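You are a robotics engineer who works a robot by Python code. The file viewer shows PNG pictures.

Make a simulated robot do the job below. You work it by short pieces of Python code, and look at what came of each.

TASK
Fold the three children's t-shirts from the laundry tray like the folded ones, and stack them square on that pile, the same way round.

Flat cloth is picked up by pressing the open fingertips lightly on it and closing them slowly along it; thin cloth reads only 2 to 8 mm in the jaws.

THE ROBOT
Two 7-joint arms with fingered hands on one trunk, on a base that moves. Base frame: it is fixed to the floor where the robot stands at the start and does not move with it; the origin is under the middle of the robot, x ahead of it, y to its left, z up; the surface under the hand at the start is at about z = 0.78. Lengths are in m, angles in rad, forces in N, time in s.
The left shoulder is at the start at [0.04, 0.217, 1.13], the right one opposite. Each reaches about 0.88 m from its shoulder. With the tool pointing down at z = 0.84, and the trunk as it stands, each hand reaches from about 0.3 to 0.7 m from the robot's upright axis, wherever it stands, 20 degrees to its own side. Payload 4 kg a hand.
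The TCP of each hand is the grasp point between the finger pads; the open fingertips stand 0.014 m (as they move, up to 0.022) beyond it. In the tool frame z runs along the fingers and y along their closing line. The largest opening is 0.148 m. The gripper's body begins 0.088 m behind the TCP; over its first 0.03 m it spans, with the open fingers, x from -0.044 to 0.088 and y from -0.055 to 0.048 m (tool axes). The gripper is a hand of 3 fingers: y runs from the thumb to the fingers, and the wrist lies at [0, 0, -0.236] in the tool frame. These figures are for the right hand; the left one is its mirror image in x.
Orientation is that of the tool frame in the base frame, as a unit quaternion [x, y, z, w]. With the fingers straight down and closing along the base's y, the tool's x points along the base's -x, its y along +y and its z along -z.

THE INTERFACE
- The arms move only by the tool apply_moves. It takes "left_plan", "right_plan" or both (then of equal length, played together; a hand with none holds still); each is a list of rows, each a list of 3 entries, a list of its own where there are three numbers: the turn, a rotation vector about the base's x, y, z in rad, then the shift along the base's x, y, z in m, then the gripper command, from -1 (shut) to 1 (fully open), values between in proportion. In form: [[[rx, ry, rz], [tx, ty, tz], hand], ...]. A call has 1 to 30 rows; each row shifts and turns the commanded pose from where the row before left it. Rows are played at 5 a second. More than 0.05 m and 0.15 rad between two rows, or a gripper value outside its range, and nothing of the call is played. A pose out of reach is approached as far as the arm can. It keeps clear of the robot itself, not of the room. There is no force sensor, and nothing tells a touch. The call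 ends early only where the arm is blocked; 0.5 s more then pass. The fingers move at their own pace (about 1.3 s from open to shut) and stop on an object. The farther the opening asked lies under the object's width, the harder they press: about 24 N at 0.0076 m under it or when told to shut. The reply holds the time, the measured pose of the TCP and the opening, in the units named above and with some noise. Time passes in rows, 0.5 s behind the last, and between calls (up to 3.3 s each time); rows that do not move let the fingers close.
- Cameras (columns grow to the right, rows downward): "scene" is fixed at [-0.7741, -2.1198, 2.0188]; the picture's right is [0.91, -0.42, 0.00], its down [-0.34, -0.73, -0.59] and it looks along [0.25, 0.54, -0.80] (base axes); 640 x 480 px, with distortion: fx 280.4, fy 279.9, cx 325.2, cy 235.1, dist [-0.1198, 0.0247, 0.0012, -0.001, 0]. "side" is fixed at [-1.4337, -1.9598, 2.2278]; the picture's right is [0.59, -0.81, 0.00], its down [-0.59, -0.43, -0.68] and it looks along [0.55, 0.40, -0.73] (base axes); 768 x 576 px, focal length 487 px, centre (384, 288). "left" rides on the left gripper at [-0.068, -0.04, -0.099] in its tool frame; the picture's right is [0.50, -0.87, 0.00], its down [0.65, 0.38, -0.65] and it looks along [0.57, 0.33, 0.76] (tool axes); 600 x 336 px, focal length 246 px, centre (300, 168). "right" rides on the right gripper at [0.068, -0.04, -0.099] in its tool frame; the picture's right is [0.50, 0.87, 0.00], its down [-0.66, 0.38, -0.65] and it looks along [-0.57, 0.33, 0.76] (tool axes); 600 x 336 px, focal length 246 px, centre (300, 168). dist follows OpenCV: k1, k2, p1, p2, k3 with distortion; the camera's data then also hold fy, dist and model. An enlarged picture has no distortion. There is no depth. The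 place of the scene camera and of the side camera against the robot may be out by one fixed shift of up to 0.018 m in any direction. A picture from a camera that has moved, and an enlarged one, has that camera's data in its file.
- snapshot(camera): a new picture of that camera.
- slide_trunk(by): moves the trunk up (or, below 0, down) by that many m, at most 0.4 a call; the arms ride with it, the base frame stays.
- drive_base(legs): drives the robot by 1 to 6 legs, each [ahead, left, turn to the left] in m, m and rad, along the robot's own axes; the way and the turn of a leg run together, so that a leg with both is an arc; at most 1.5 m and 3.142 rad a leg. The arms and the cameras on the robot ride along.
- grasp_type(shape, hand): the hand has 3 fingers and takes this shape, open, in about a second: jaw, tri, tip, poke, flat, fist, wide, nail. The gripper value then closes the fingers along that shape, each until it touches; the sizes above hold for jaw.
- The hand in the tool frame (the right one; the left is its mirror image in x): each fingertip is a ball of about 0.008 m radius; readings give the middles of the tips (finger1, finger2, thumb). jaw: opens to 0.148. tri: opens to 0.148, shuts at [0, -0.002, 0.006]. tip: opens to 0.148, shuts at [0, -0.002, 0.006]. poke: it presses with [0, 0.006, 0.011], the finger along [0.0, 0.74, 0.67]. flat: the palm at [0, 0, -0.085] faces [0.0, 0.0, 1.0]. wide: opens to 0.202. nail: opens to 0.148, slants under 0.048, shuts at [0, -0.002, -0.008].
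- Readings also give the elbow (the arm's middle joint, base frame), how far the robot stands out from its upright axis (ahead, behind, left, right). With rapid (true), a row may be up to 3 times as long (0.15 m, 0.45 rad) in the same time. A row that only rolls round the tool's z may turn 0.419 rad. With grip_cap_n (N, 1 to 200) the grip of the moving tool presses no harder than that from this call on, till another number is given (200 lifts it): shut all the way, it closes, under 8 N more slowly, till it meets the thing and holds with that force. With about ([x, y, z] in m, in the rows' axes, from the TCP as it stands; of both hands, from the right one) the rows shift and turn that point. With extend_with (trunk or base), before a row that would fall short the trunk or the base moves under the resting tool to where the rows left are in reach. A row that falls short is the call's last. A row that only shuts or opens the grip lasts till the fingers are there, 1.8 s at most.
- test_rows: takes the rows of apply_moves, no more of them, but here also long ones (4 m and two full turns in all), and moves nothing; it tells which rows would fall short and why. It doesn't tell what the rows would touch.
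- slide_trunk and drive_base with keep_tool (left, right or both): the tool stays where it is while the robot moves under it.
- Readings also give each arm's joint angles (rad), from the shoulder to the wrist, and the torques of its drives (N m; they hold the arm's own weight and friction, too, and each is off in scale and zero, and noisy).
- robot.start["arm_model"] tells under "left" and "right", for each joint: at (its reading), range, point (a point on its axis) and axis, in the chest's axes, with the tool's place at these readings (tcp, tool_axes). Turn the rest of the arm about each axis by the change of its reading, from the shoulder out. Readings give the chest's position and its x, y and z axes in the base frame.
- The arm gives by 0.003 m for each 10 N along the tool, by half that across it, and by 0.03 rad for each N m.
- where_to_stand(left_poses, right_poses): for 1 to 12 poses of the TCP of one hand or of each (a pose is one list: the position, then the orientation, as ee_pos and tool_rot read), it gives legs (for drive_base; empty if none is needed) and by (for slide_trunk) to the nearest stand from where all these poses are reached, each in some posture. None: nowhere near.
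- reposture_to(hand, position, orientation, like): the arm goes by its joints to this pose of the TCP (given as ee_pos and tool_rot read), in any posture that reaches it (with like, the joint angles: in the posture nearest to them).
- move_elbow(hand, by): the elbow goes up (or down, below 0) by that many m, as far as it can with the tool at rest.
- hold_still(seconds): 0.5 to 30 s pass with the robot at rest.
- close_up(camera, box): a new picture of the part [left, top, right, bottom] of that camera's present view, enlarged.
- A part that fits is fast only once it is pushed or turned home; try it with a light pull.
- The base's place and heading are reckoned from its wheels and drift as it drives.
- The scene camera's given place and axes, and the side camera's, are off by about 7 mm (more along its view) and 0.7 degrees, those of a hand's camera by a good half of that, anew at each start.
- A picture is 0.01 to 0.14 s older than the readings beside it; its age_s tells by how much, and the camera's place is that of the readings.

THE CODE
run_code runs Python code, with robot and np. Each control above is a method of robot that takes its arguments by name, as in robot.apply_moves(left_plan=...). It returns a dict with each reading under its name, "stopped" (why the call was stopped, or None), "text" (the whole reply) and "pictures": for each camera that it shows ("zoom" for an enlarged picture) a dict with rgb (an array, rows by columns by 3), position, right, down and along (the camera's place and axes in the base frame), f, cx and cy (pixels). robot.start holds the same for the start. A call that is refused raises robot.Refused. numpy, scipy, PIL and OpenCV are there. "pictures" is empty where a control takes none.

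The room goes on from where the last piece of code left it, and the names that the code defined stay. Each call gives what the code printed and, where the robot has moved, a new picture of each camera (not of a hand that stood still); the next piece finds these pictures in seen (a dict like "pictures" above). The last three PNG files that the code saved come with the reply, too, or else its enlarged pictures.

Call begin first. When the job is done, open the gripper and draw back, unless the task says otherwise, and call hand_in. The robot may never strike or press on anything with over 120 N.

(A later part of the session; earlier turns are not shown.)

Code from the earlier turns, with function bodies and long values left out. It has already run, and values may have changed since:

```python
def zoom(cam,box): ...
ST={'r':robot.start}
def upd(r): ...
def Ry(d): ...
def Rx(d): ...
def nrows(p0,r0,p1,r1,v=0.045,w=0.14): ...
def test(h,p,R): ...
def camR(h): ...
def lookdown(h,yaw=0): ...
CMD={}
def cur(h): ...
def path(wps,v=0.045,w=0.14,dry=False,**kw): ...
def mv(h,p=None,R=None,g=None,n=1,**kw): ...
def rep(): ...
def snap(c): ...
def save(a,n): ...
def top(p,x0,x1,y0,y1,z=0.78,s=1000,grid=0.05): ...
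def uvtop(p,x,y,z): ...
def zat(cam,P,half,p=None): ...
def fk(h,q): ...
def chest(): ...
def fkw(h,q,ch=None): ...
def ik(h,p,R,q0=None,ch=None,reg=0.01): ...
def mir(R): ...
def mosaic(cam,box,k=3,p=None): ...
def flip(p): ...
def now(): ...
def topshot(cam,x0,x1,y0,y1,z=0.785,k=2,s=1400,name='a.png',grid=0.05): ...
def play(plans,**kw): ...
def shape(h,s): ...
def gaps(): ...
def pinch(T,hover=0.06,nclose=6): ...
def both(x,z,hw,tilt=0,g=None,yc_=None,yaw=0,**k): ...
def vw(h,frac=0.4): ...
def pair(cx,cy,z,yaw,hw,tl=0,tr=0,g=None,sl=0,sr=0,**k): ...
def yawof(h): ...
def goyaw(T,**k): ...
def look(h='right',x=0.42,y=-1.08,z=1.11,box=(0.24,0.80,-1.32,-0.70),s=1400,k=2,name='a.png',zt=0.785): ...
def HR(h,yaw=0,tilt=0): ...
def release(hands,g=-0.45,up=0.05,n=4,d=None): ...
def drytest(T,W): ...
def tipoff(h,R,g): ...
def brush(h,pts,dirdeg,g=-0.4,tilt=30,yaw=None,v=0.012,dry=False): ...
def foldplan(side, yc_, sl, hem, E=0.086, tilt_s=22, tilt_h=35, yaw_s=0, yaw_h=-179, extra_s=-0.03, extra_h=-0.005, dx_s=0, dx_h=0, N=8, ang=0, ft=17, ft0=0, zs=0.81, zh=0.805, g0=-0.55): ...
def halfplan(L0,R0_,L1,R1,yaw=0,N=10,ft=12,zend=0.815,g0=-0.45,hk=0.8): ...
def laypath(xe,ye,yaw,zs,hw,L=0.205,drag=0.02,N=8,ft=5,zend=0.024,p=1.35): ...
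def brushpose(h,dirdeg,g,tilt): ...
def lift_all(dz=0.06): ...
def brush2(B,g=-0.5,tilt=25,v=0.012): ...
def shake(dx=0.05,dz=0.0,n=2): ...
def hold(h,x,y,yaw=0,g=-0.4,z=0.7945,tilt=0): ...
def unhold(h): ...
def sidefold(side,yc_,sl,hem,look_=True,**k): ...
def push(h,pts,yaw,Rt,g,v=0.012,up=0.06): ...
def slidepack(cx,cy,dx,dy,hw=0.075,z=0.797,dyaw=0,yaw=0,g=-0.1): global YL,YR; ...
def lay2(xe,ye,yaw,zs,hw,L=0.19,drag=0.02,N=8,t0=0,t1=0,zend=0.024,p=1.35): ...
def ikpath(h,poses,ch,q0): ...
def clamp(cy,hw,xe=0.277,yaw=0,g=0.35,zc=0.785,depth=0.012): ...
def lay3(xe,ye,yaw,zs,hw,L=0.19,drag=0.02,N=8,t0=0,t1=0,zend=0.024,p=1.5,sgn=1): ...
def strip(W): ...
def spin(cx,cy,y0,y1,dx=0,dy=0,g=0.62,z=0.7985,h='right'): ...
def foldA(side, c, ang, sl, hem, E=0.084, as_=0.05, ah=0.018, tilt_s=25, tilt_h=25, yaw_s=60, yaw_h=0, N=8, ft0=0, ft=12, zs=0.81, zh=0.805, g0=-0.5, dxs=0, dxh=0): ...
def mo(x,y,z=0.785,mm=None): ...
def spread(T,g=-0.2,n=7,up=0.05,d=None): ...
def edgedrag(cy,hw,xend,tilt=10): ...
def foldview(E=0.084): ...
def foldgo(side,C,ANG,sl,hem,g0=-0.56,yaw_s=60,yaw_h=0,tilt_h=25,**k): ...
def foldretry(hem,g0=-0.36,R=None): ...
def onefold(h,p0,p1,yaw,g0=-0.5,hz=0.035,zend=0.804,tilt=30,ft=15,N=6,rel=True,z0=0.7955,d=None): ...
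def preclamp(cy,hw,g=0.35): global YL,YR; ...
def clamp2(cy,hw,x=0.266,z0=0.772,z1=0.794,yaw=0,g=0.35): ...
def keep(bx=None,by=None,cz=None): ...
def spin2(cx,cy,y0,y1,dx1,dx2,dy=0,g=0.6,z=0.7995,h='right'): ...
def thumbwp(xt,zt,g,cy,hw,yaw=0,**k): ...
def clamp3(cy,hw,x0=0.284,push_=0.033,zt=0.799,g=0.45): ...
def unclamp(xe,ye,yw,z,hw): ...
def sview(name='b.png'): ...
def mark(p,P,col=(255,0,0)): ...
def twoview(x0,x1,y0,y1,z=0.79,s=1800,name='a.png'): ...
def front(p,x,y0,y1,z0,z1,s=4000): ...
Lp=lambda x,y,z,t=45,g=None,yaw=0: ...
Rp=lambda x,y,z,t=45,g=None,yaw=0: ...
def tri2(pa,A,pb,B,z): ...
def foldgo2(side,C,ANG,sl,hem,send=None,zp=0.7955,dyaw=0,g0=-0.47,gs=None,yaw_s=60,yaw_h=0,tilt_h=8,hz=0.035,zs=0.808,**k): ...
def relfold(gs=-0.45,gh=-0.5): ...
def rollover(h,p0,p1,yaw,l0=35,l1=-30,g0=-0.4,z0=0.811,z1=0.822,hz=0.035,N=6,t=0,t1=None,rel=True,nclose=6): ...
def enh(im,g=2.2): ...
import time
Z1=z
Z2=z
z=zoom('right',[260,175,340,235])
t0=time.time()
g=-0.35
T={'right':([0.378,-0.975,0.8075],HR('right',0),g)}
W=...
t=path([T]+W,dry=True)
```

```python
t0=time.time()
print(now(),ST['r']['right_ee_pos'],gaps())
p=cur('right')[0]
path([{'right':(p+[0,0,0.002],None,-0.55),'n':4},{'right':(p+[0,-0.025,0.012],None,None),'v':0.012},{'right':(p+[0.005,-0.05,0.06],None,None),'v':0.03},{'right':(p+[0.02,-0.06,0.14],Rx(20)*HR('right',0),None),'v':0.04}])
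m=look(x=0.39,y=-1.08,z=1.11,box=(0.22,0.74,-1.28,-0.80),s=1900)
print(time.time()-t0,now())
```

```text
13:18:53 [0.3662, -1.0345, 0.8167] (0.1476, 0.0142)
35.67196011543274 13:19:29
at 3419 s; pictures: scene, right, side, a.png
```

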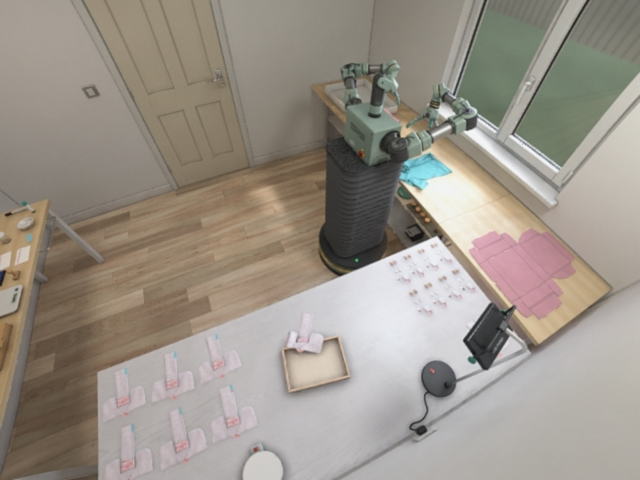

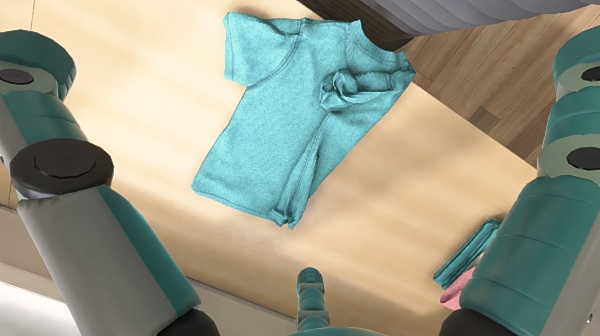

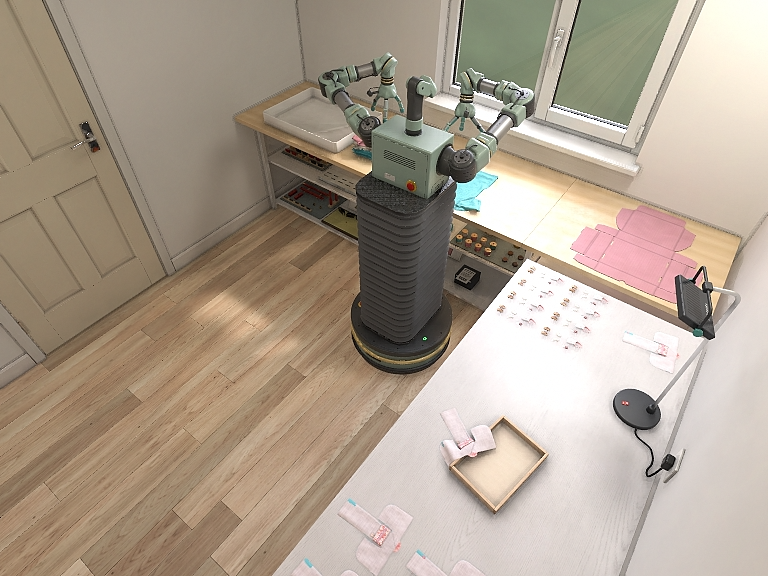

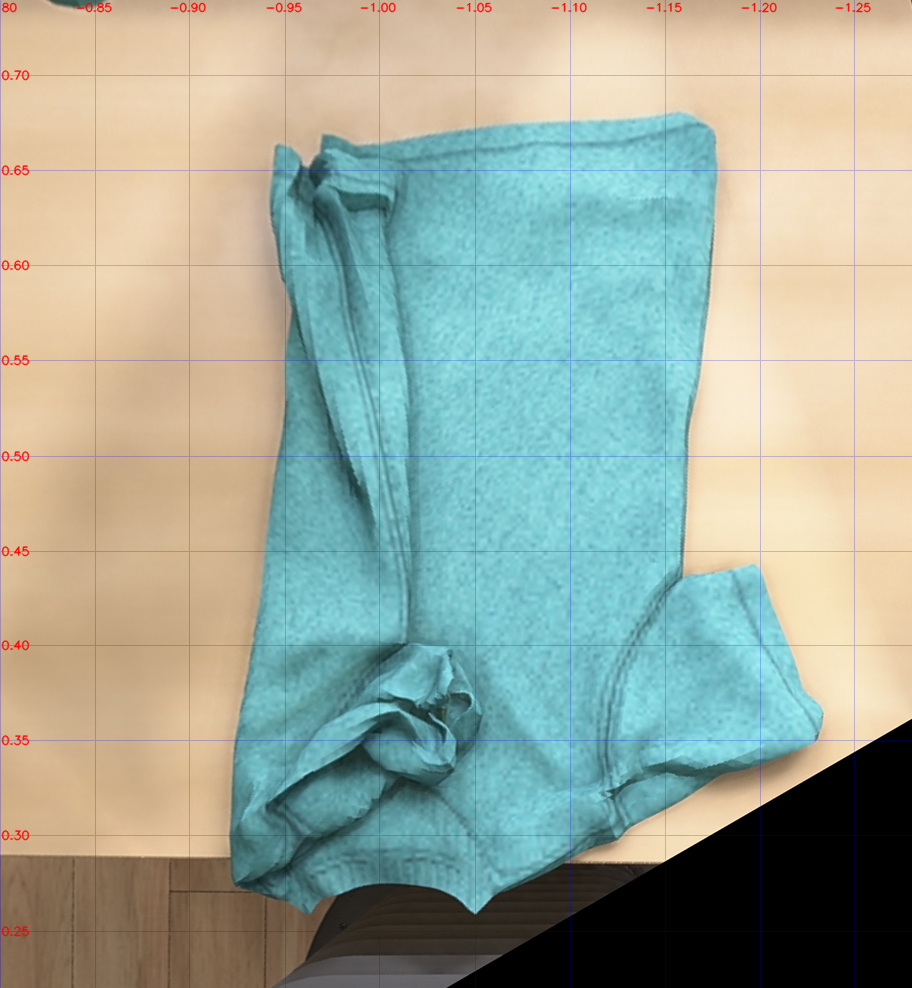

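```python
t0=time.time()
shape('right','jaw')
RLh=Rx(-35)*HR('left',0); RRh=Rx(35)*HR('right',0)
goyaw({'left':([0.35,-0.93,0.88],0,Rx(-35),-1),'right':([0.36,-1.04,0.89],0,Rx(35),-0.7)})
f=tipoff('right',RRh,-0.7); print(np.round(f,3))
low=f[:,2].min()-0.008
zb=0.797-low
W=[{'left':([0.345,-0.945,0.806],RLh,-1),'right':([0.362,-1.012,0.85],RRh,-0.7),'v':0.03},
   {'right':([0.362,-1.008,zb+0.008],RRh,-0.7),'v':0.025},
   {'right':([0.366,-1.04,zb],RRh,-0.7),'v':0.012},
   {'right':([0.372,-1.085,zb-0.003],RRh,-0.7),'v':0.014},
   {'left':([0.345,-0.935,0.86],RLh,-1),'right':([0.38,-1.12,0.88],RRh,-0.7),'v':0.03},
   {'left':([0.52,-0.975,0.86],HR('left',0),-0.5),'right':([0.40,-1.20,0.98],Rx(15)*HR('right',0),0),'v':0.045}]
W2=[{'left':([0.52,-0.985,0.805],HR('left',0),-0.5),'v':0.025},{'left':([0.52,-0.963,0.804],HR('left',0),-0.5),'v':0.008},{'left':([0.52,-0.96,0.87],HR('left',0),-0.5),'v':0.03}]
t=path(W,dry=True); print(t[:200],zb)
if 'short' not in t:
    if path(W): path(W2)
    m=look(x=0.39,y=-1.08,z=1.11,box=(0.22,0.74,-1.28,-0.80),s=1900)
print(time.time()-t0,now())
```

```text
[[-0.017  0.011  0.001]
 [ 0.017  0.011  0.001]
 [ 0.    -0.012 -0.016]]
every row is in reach
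left fingertips at the last pose, as now bent (base frame): [[0.49, -0.99, 0.855], [0.545, -0.99, 0.855], [0.518, -0.938, 0.855]]
right fingertips at the last pose, as now bent ( 0.820870222200039
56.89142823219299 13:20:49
at 3436 s; pictures: scene, side, a.png
```

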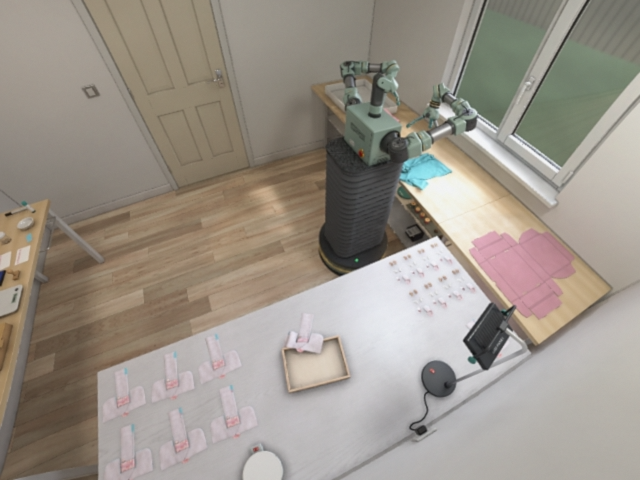

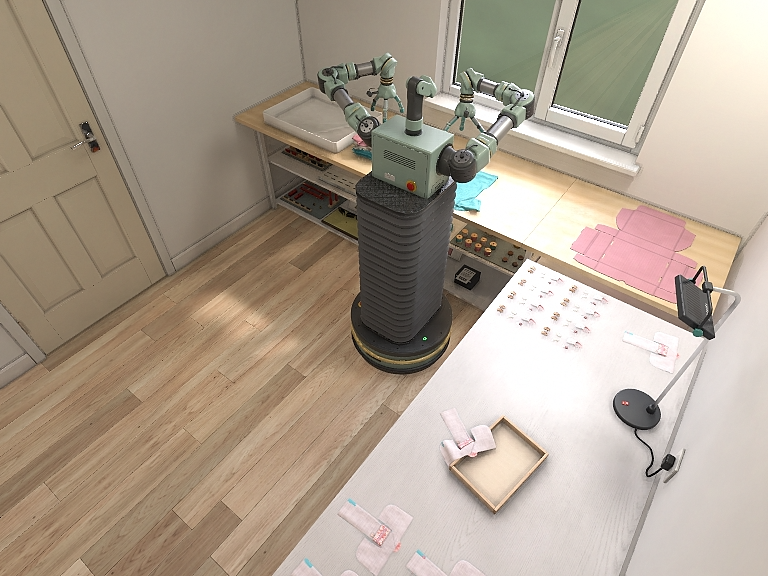

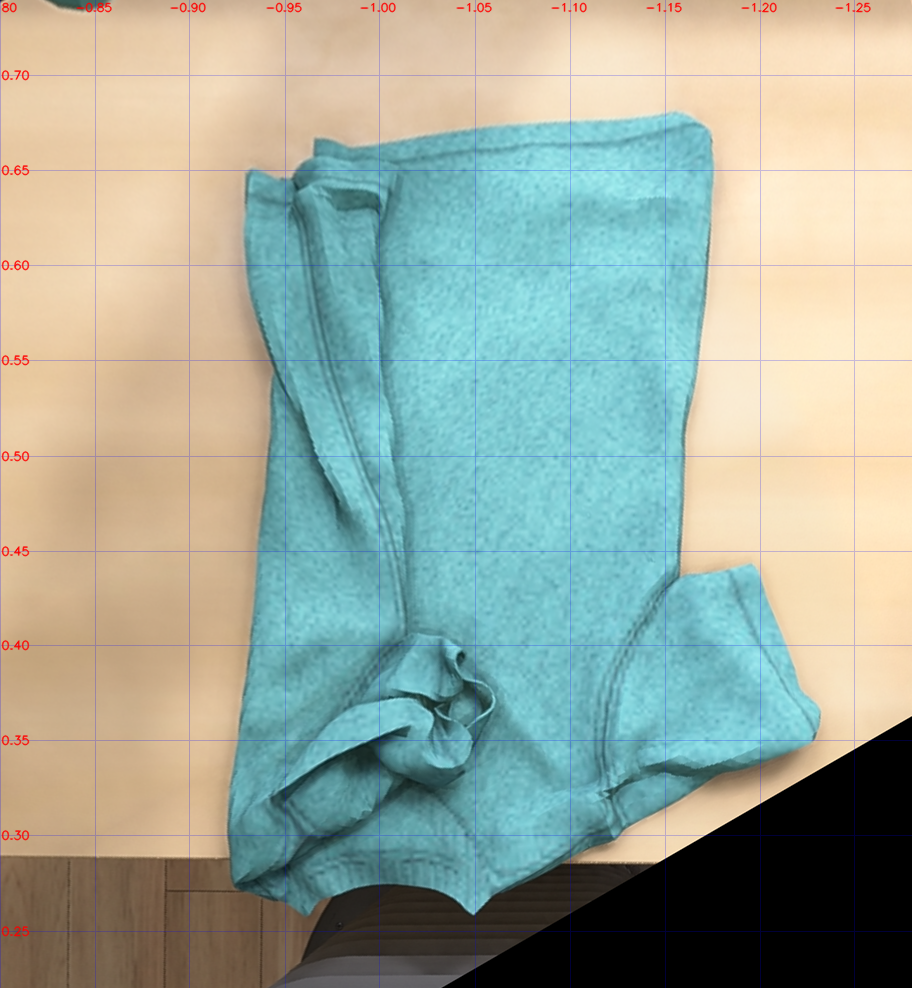

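```python
t0=time.time()
shape('right','jaw')
RLh=Rx(-35)*HR('left',0); g=-0.45
yaw,Rt,Rb,off=brushpose('right',-90,g,30); print(yaw,np.round(tipoff('right',Rb,g),3))
P=[np.array(p)-off for p in ([0.358,-0.985,0.803],[0.362,-1.03,0.797],[0.366,-1.07,0.792],[0.368,-1.11,0.790])]
goyaw({'left':([0.35,-0.92,0.88],0,Rx(-35),-1),'right':(P[0]+[0,-0.03,0.09],yaw,Rt,g)})
W=[{'left':([0.338,-0.94,0.805],RLh,-1),'right':(P[0]+[0,-0.003,0.04],Rb,g),'v':0.03},{'right':(P[0],Rb,g),'v':0.02}]+[{'right':(p,Rb,g),'v':0.014} for p in P[1:]]+[
   {'left':([0.34,-0.93,0.86],RLh,-1),'right':(P[-1]+[0.01,-0.03,0.08],Rb,g),'v':0.03}]
t=path(W,dry=True); print(t[:200])
if 'short' not in t:
    if path(W):
        goyaw({'left':([0.605,-0.955,0.87],0,Ry(-5),-0.5),'right':([0.40,-1.20,1.02],0,None,0)})
        Rl=HR('left',0,5)
        path([{'left':([0.607,-0.958,0.804],Rl,-0.5),'v':0.025},{'left':([0.612,-0.99,0.803],Rl,-0.5),'v':0.008},{'left':([0.61,-0.99,0.87],Rl,-0.5),'v':0.03}])
    m=look(x=0.39,y=-1.08,z=1.11,box=(0.22,0.74,-1.28,-0.80),s=1900)
print(time.time()-t0,now())
```

```text
180 [[ 0.025 -0.009 -0.012]
 [-0.025 -0.009 -0.012]
 [ 0.     0.028  0.009]]
every row is in reach
left fingertips at the last pose, as now bent (base frame): [[0.333, -0.934, 0.857], [0.343, -0.935, 0.857], [0.338, -0.927, 0.854]]
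right fingertips at the last pose, as now ben
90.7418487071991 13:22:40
at 3461 s; pictures: scene, side, a.png
```

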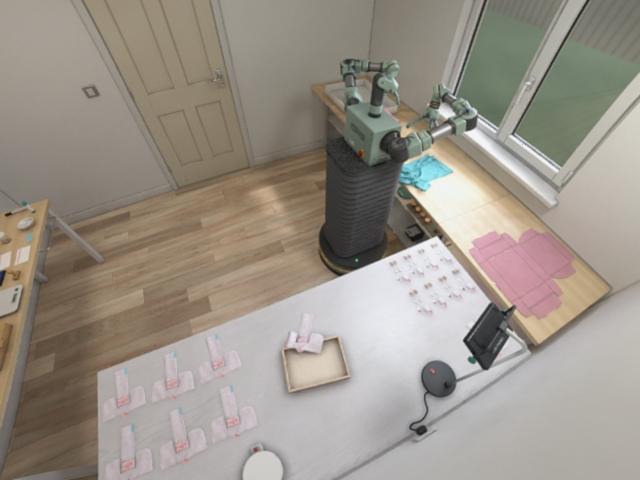

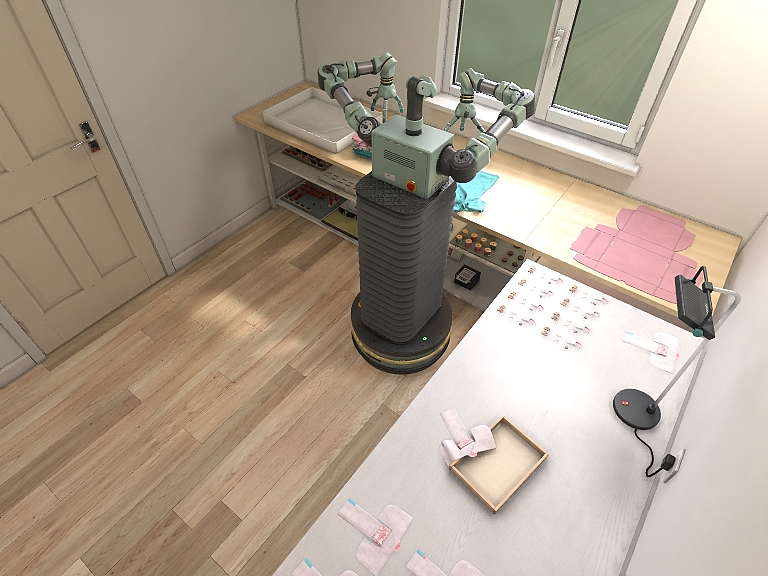

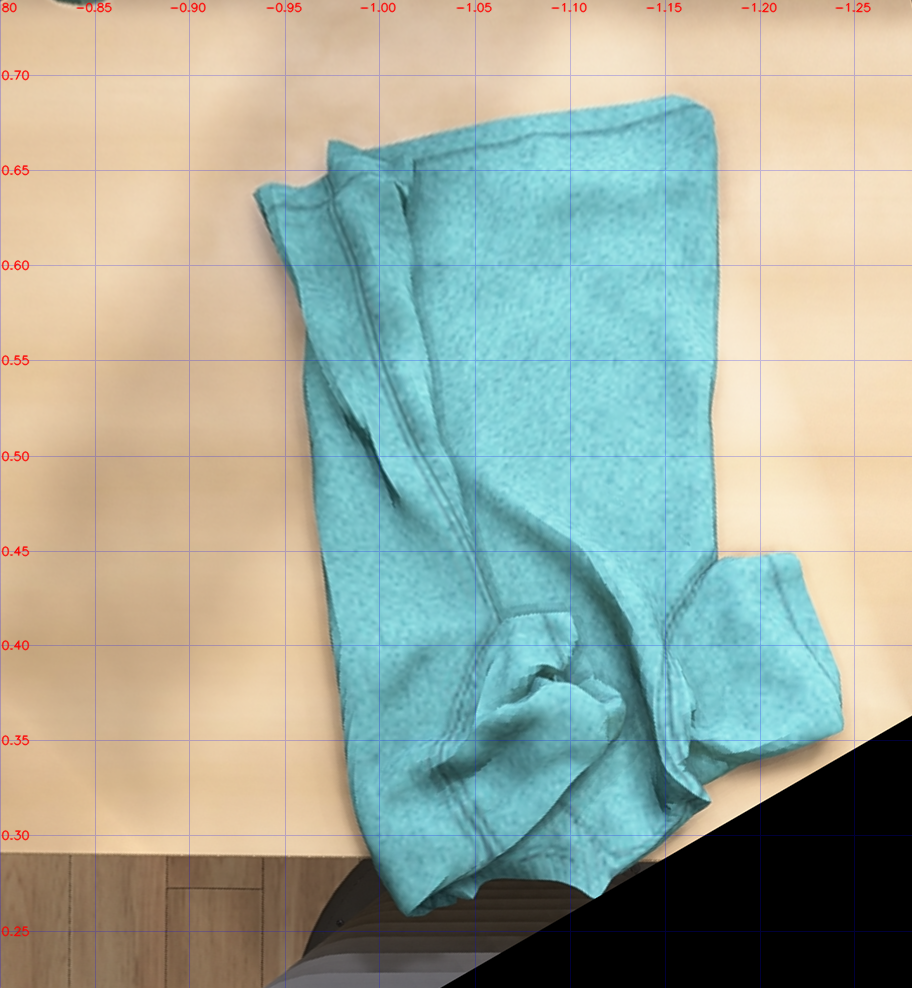

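```python
t0=time.time()
upd(robot.drive_base(legs=[[0,-1.075-ST['r']['robot x, y, heading'][1],0]])); CMD.clear(); print(ST['r']['robot x, y, heading'])
shape('right','jaw')
Rl=HR('left',0,5)
goyaw({'left':([0.62,-0.955,0.87],0,Ry(-5),-0.7),'right':([0.392,-1.218,0.88],0,None,-0.55)})
T={'right':([0.392,-1.218,0.7955],HR('right',0),-0.55)}
pinch(T,nclose=7)
path([{'left':([0.626,-0.957,0.803],Rl,-0.7),'right':([0.393,-1.225,0.808],None,None),'v':0.025},
      {'left':([0.638,-0.98,0.803],Rl,-0.7),'right':([0.403,-1.265,0.803],None,None),'v':0.01},
      {'right':(None,None,-0.45),'n':4},
      {'left':([0.632,-0.98,0.87],Rl,-0.7),'right':([0.403,-1.265,0.865],None,None),'v':0.025}])
m=look(x=0.385,y=-1.14,z=1.11,box=(0.22,0.74,-1.34,-0.86),s=1900)
print(time.time()-t0,now())
```

```text
[0.0082, -1.0729, -0.004]
pinch {'right': ([0.3909, -1.2194, 0.7965], 0.0166)}
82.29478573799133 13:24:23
at 3481 s; pictures: scene, right, left, side, a.png
```

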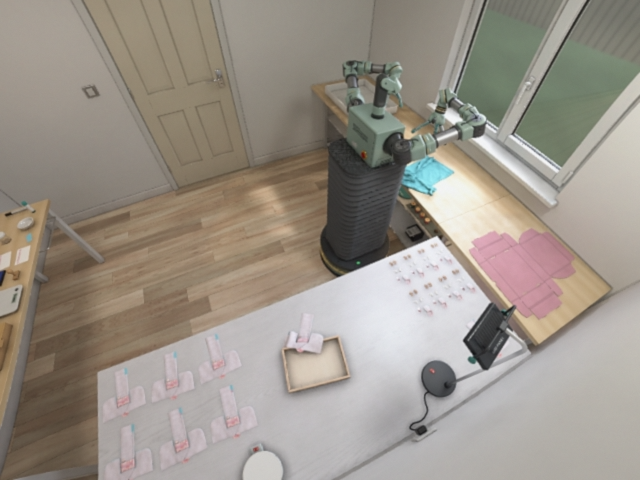

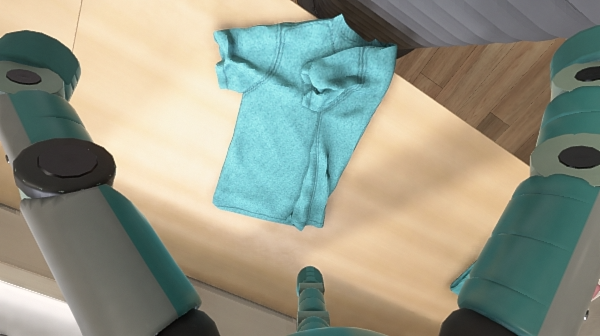

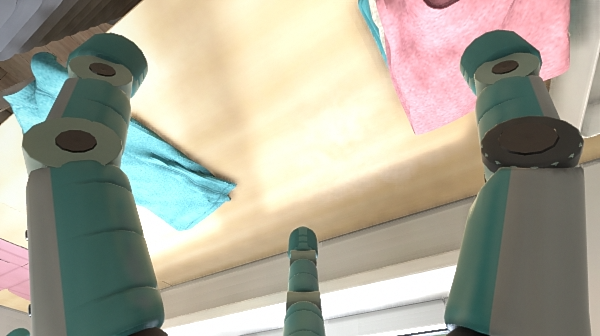

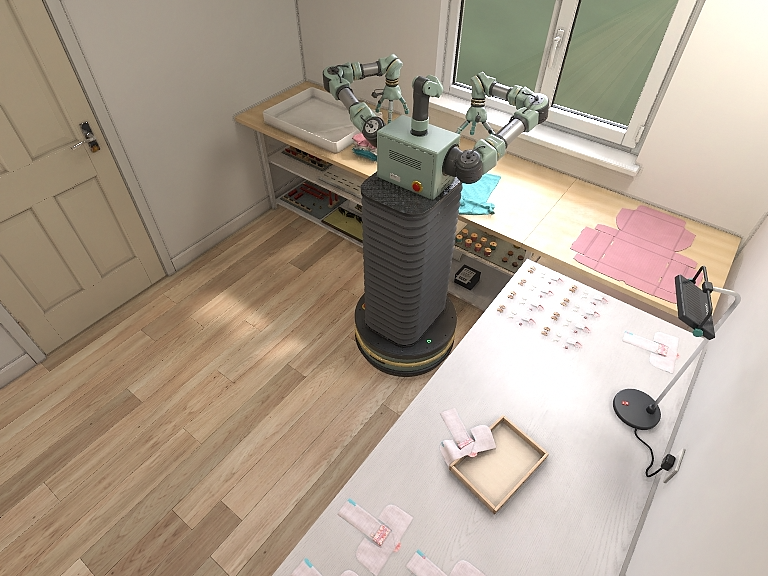

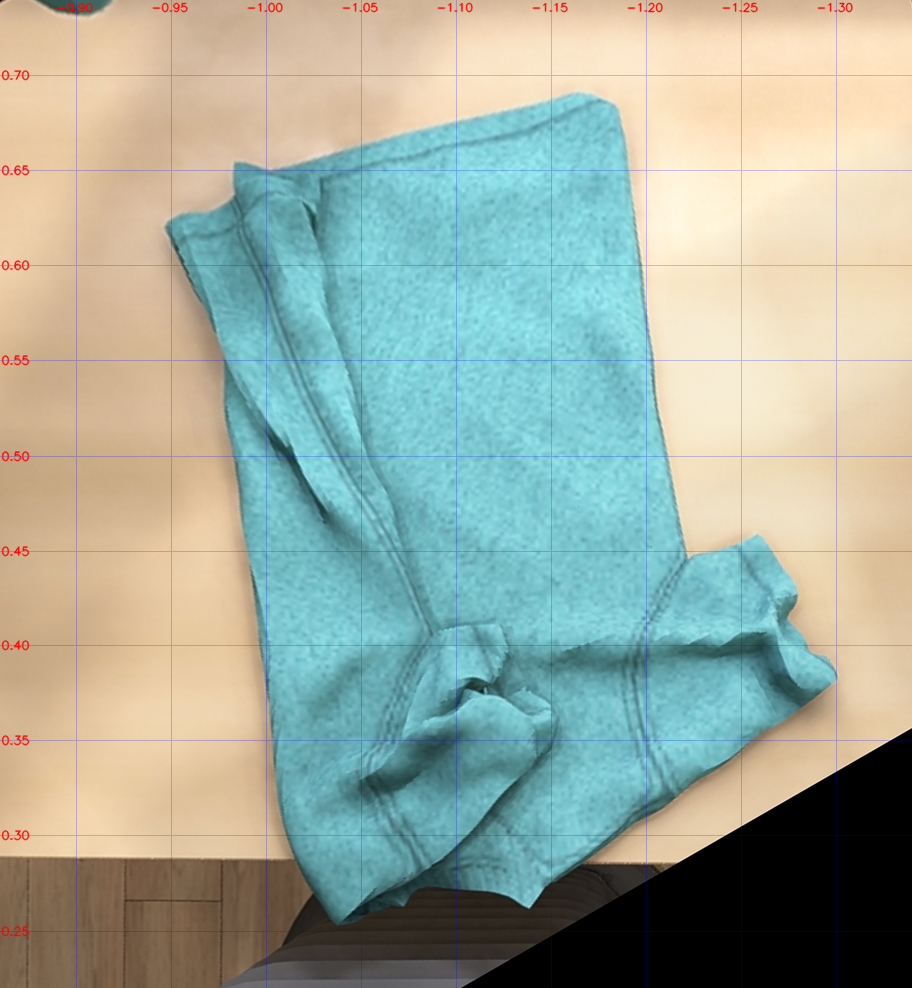

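```python
t0=time.time()
C=np.array([0.5,-1.067]); ANG=9.0
r=foldgo2(-1,C,ANG,(0.408,-1.266),(0.655,-1.171),zp=0.7955,gs=-0.5,g0=-0.5,yaw_s=60,as_=0.018,ah=0.002,zh=0.806,zs=0.822,dxs=-0.005)
print(r is not None,time.time()-t0,now())
```

```text
pinch {'left': ([0.4084, -1.2685, 0.7971], 0.0196)}
pinch {'right': ([0.6537, -1.1727, 0.7967], 0.0166)}
(0.0182, 0.0165)
(0.0182, 0.0166) [ 0.375 -1.09   0.822] [ 0.642 -1.088  0.806]
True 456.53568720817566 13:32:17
at 3508 s; pictures: scene, right, left, side, a.png, c.png
```

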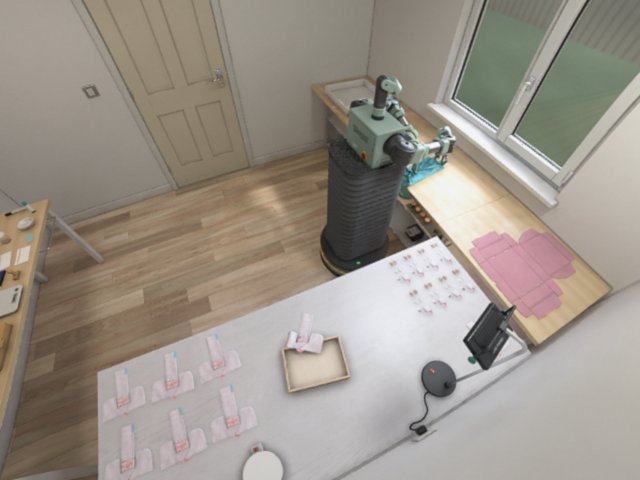

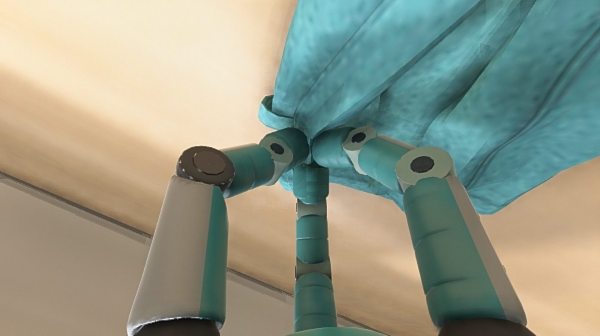

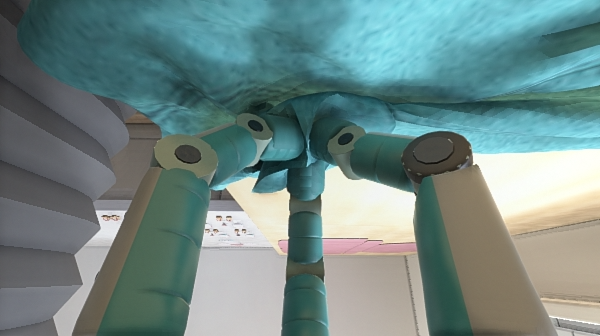

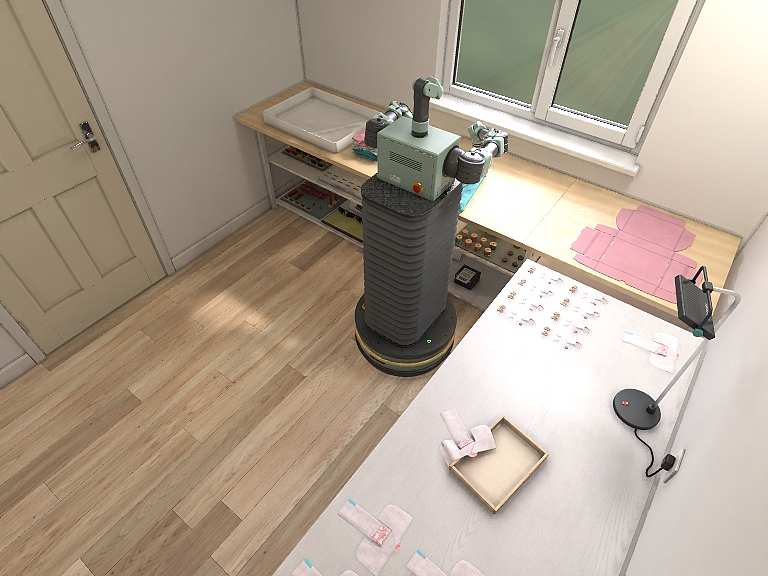

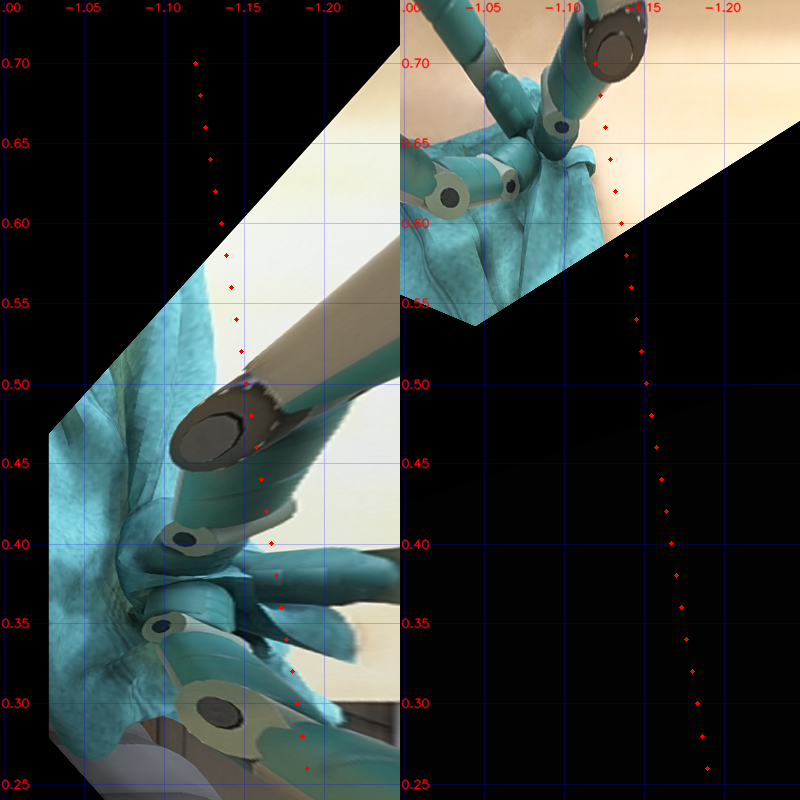

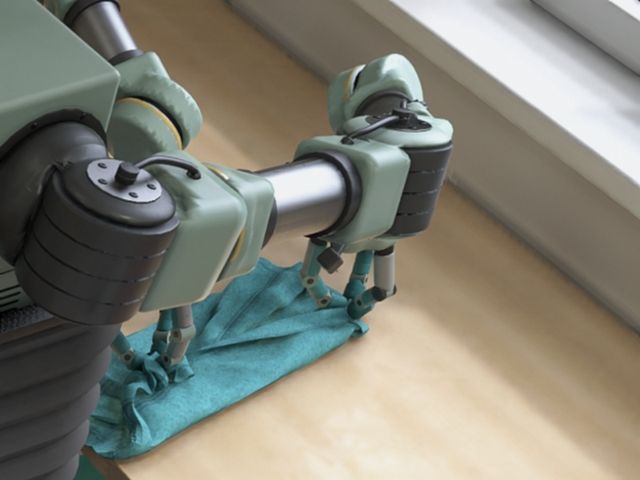

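```python
t0=time.time()
path([{'right':(cur('right')[0]+[0.004,-0.008,0],None,None),'v':0.01}])
relfold()
m=look(x=0.385,y=-1.12,z=1.11,box=(0.22,0.74,-1.28,-0.86),s=1900)
print(time.time()-t0,now())
```

```text
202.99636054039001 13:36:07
at 3521 s; pictures: scene, right, left, side, a.png
```

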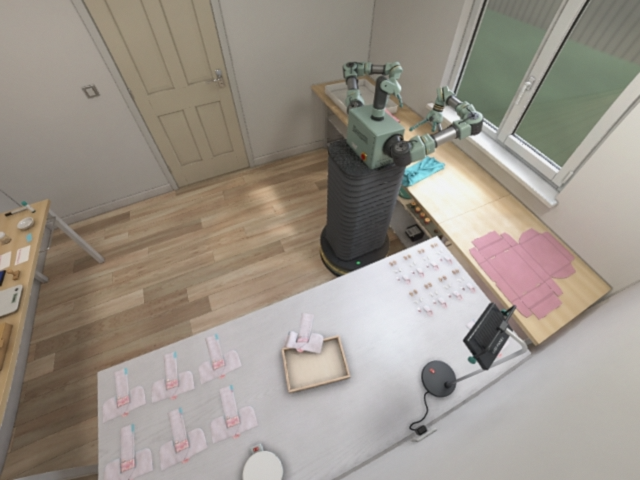

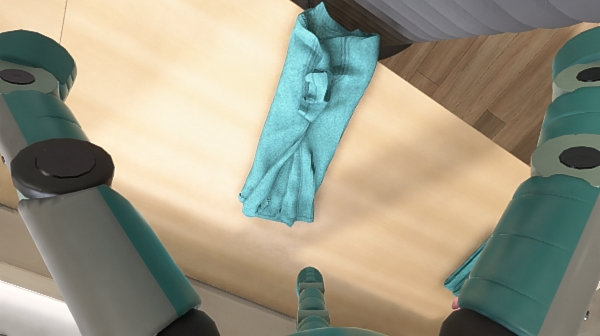

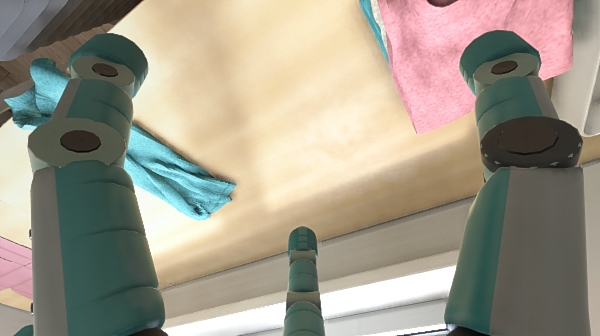

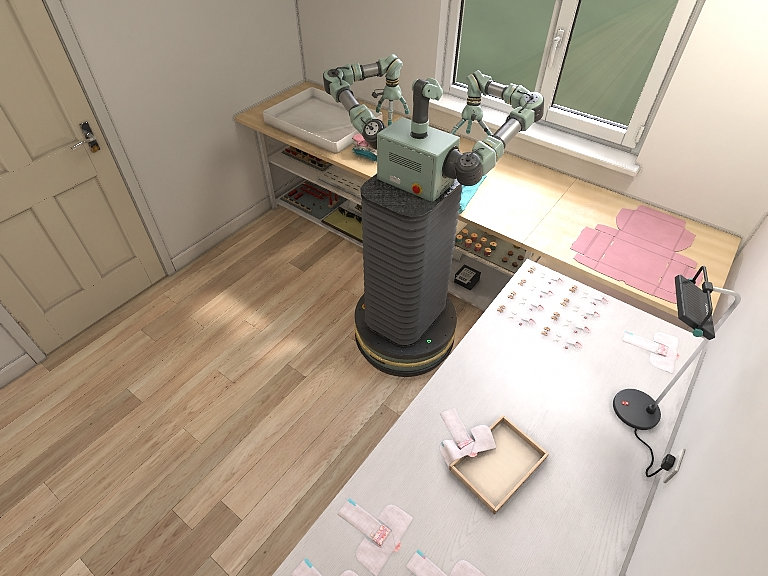

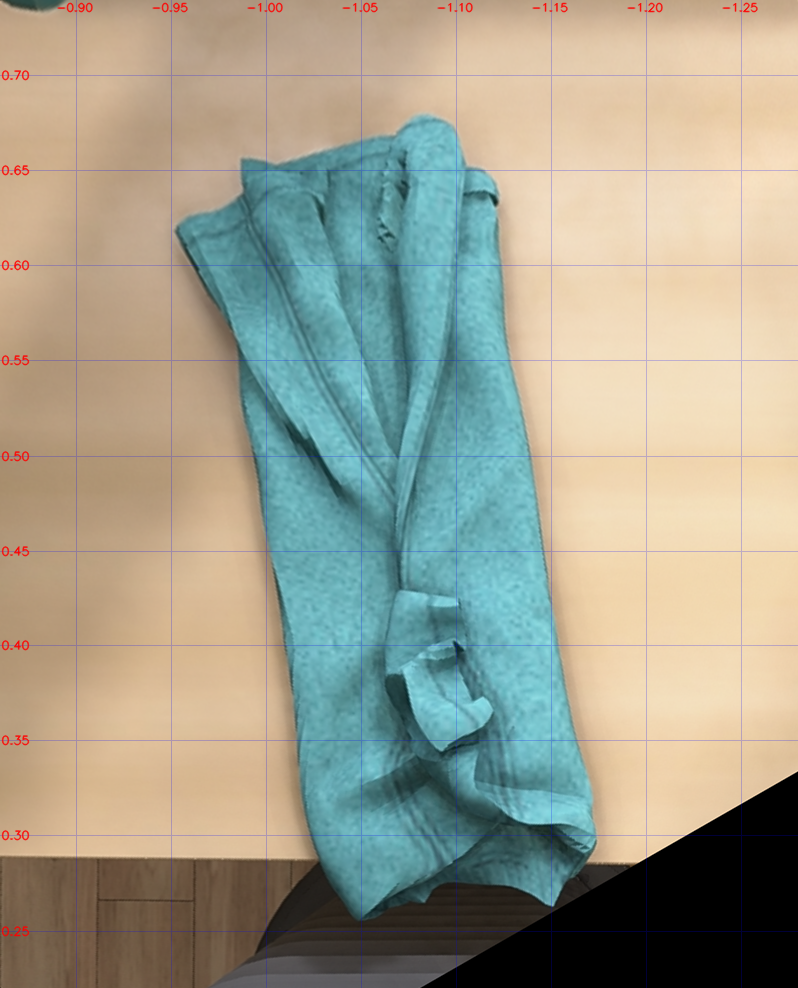

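```python
t0=time.time()
shape('right','jaw')
yl,Rtl,Rl,offl=brushpose('left',99,-0.2,28); yr,Rtr,Rr,offr=brushpose('right',-81,0.0,28)
print(yl,yr,np.round(tipoff('right',Rr,0.0),3))
H=np.array([0.38,-1.04,0.788])-offl
d=np.array([0.156,-0.988,0]); S=np.array([0.385,-1.103,0.797])
P=[S-offr,S+0.026*d-[0,0,0.002]-offr,S+0.052*d-[0,0,0.004]-offr]
goyaw({'left':(H+[0,0.02,0.09],yl,Rtl,-0.2),'right':(P[0]+[0,-0.02,0.09],yr,Rtr,0.0)})
W=[{'left':(H+[0,0,0.02],Rl,-0.2),'right':(P[0]+[0,0,0.035],Rr,0.0),'v':0.03},{'left':(H,Rl,-0.2),'right':(P[0],Rr,0.0),'v':0.018}]+[{'right':(p,Rr,0.0),'v':0.01} for p in P[1:]]+[
   {'right':(P[-1]+[0,-0.005,0.06],Rr,0.0),'v':0.03}]
t=path(W,dry=True); print(t[:200])
if 'short' not in t:
    path(W)
    a=snap('left'); b=snap('right')
    save(np.hstack([top(a,0.24,0.62,-1.24,-0.94,0.795,1900),top(b,0.24,0.62,-1.24,-0.94,0.795,1900)]),'a.png')
    save(zoom('scene',[395,140,455,200]),'c.png')
print(time.time()-t0,now())
```

```text
-171 189 [[ 0.041 -0.011 -0.016]
 [-0.036 -0.023 -0.016]
 [-0.007  0.042  0.016]]
every row is in reach
left fingertips at the last pose, as now bent (base frame): [[0.412, -1.038, 0.796], [0.349, -1.048, 0.796], [0.388, -1.091, 0.822]]
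right fingertips at the last pose, as now ben
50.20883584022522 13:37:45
at 3532 s; pictures: scene, right, left, side, a.png, c.png
```

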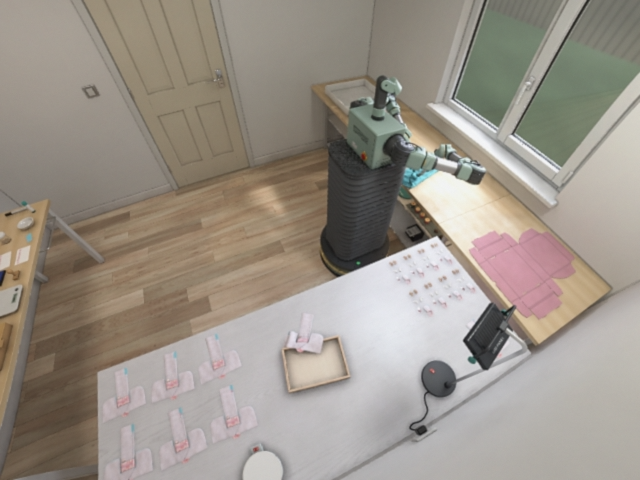

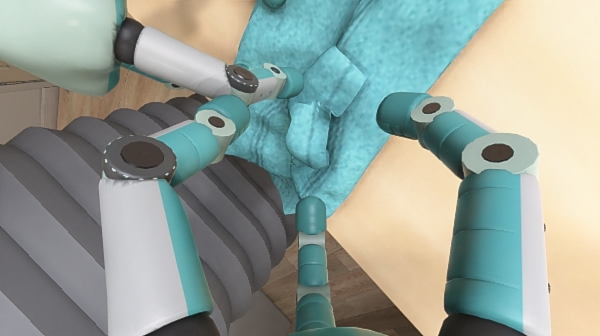

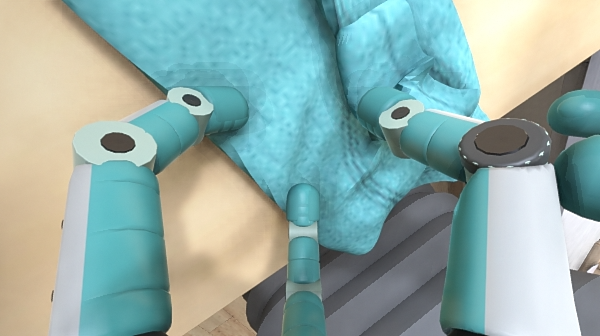

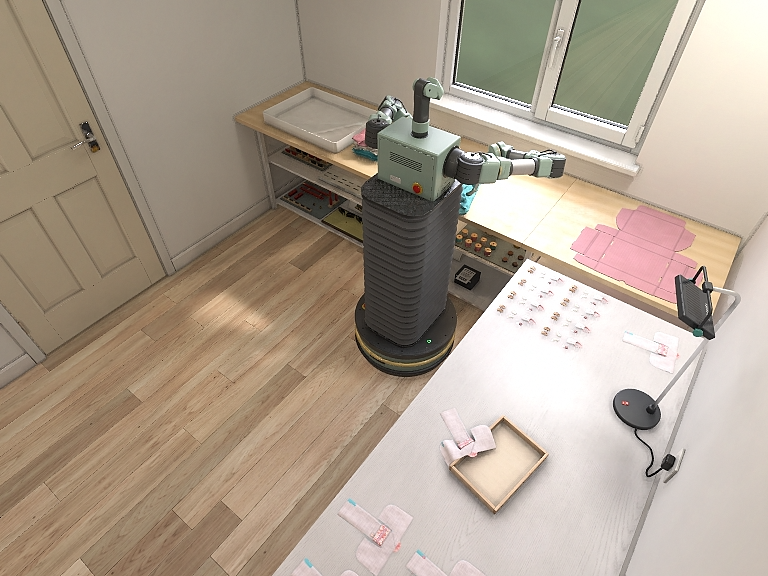

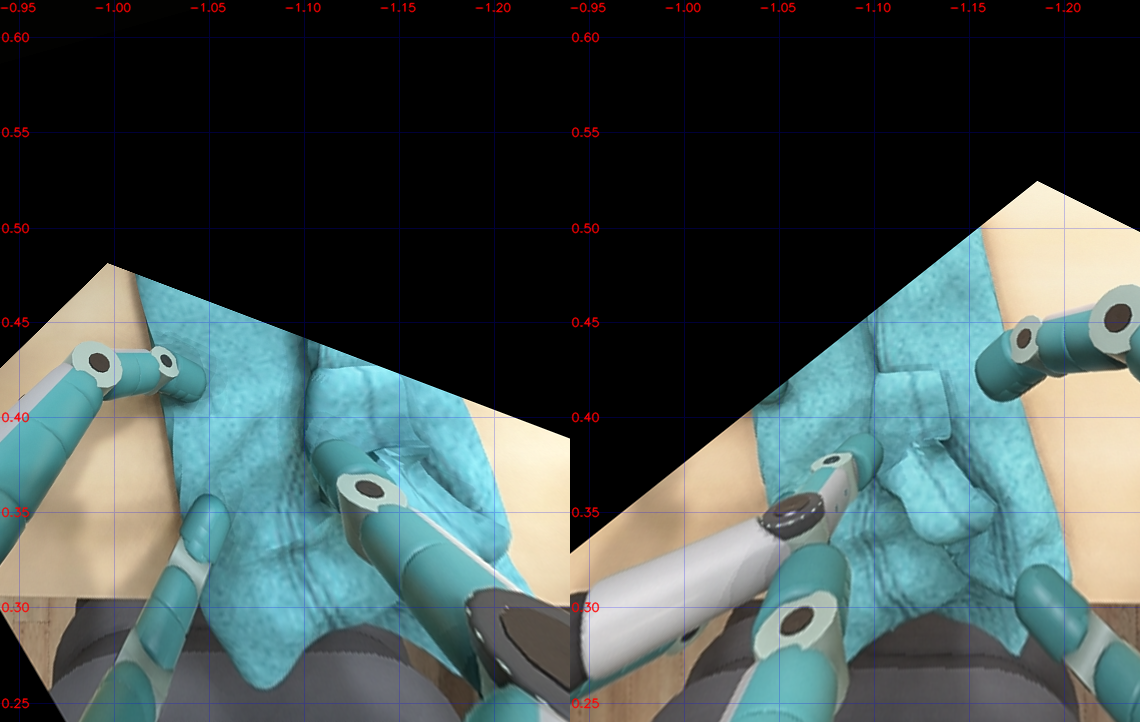

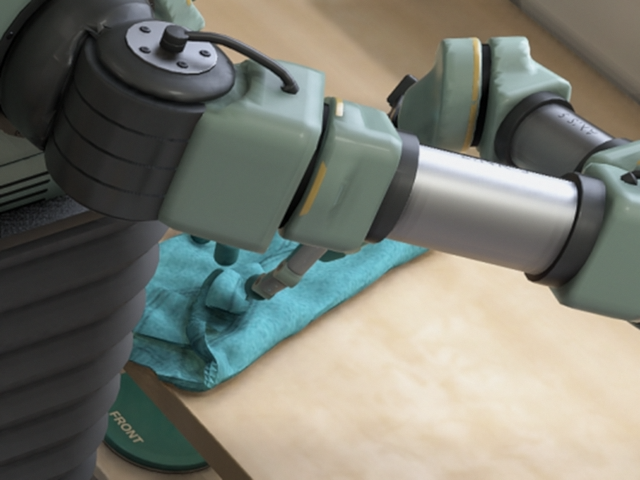

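```python
t0=time.time()
H=np.array([0.385,-1.058,0.780])-offl
S=np.array([0.388,-1.128,0.794]); d=np.array([0.2,-0.98,0])
P=[S-offr,S+0.024*d-[0,0,0.002]-offr,S+0.048*d-[0,0,0.004]-offr]
W=[{'left':(cur('left')[0]+[0,0.003,0.03],Rl,-0.2),'v':0.02},{'left':(H+[0,0,0.035],Rl,-0.2),'right':(P[0]+[0,0,0.04],Rr,0.0),'v':0.03},{'left':(H,Rl,-0.2),'v':0.018},{'right':(P[0],Rr,0.0),'v':0.018}]+[{'right':(p,Rr,0.0),'v':0.01} for p in P[1:]]+[
   {'right':(P[-1]+[0,-0.005,0.07],Rr,0.0),'v':0.03}]
t=path(W,dry=True); print(t[:200])
if 'short' not in t:
    path(W); print(ST['r']['left_ee_pos'],np.round(H,4))
    a=snap('left'); b=snap('right')
    save(np.hstack([top(a,0.24,0.62,-1.26,-0.96,0.79,1900),top(b,0.24,0.62,-1.26,-0.96,0.79,1900)]),'a.png')
    save(zoom('scene',[395,140,455,200]),'c.png')
print(time.time()-t0,now())
```

```text
every row is in reach
left fingertips at the last pose, as now bent (base frame): [[0.418, -1.056, 0.788], [0.354, -1.066, 0.788], [0.393, -1.111, 0.815]]
right fingertips at the last pose, as now ben
[0.3881, -1.0765, 0.8059] [ 0.3872 -1.0716  0.8021]
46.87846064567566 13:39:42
at 3537 s; pictures: scene, right, left, side, a.png, c.png
```

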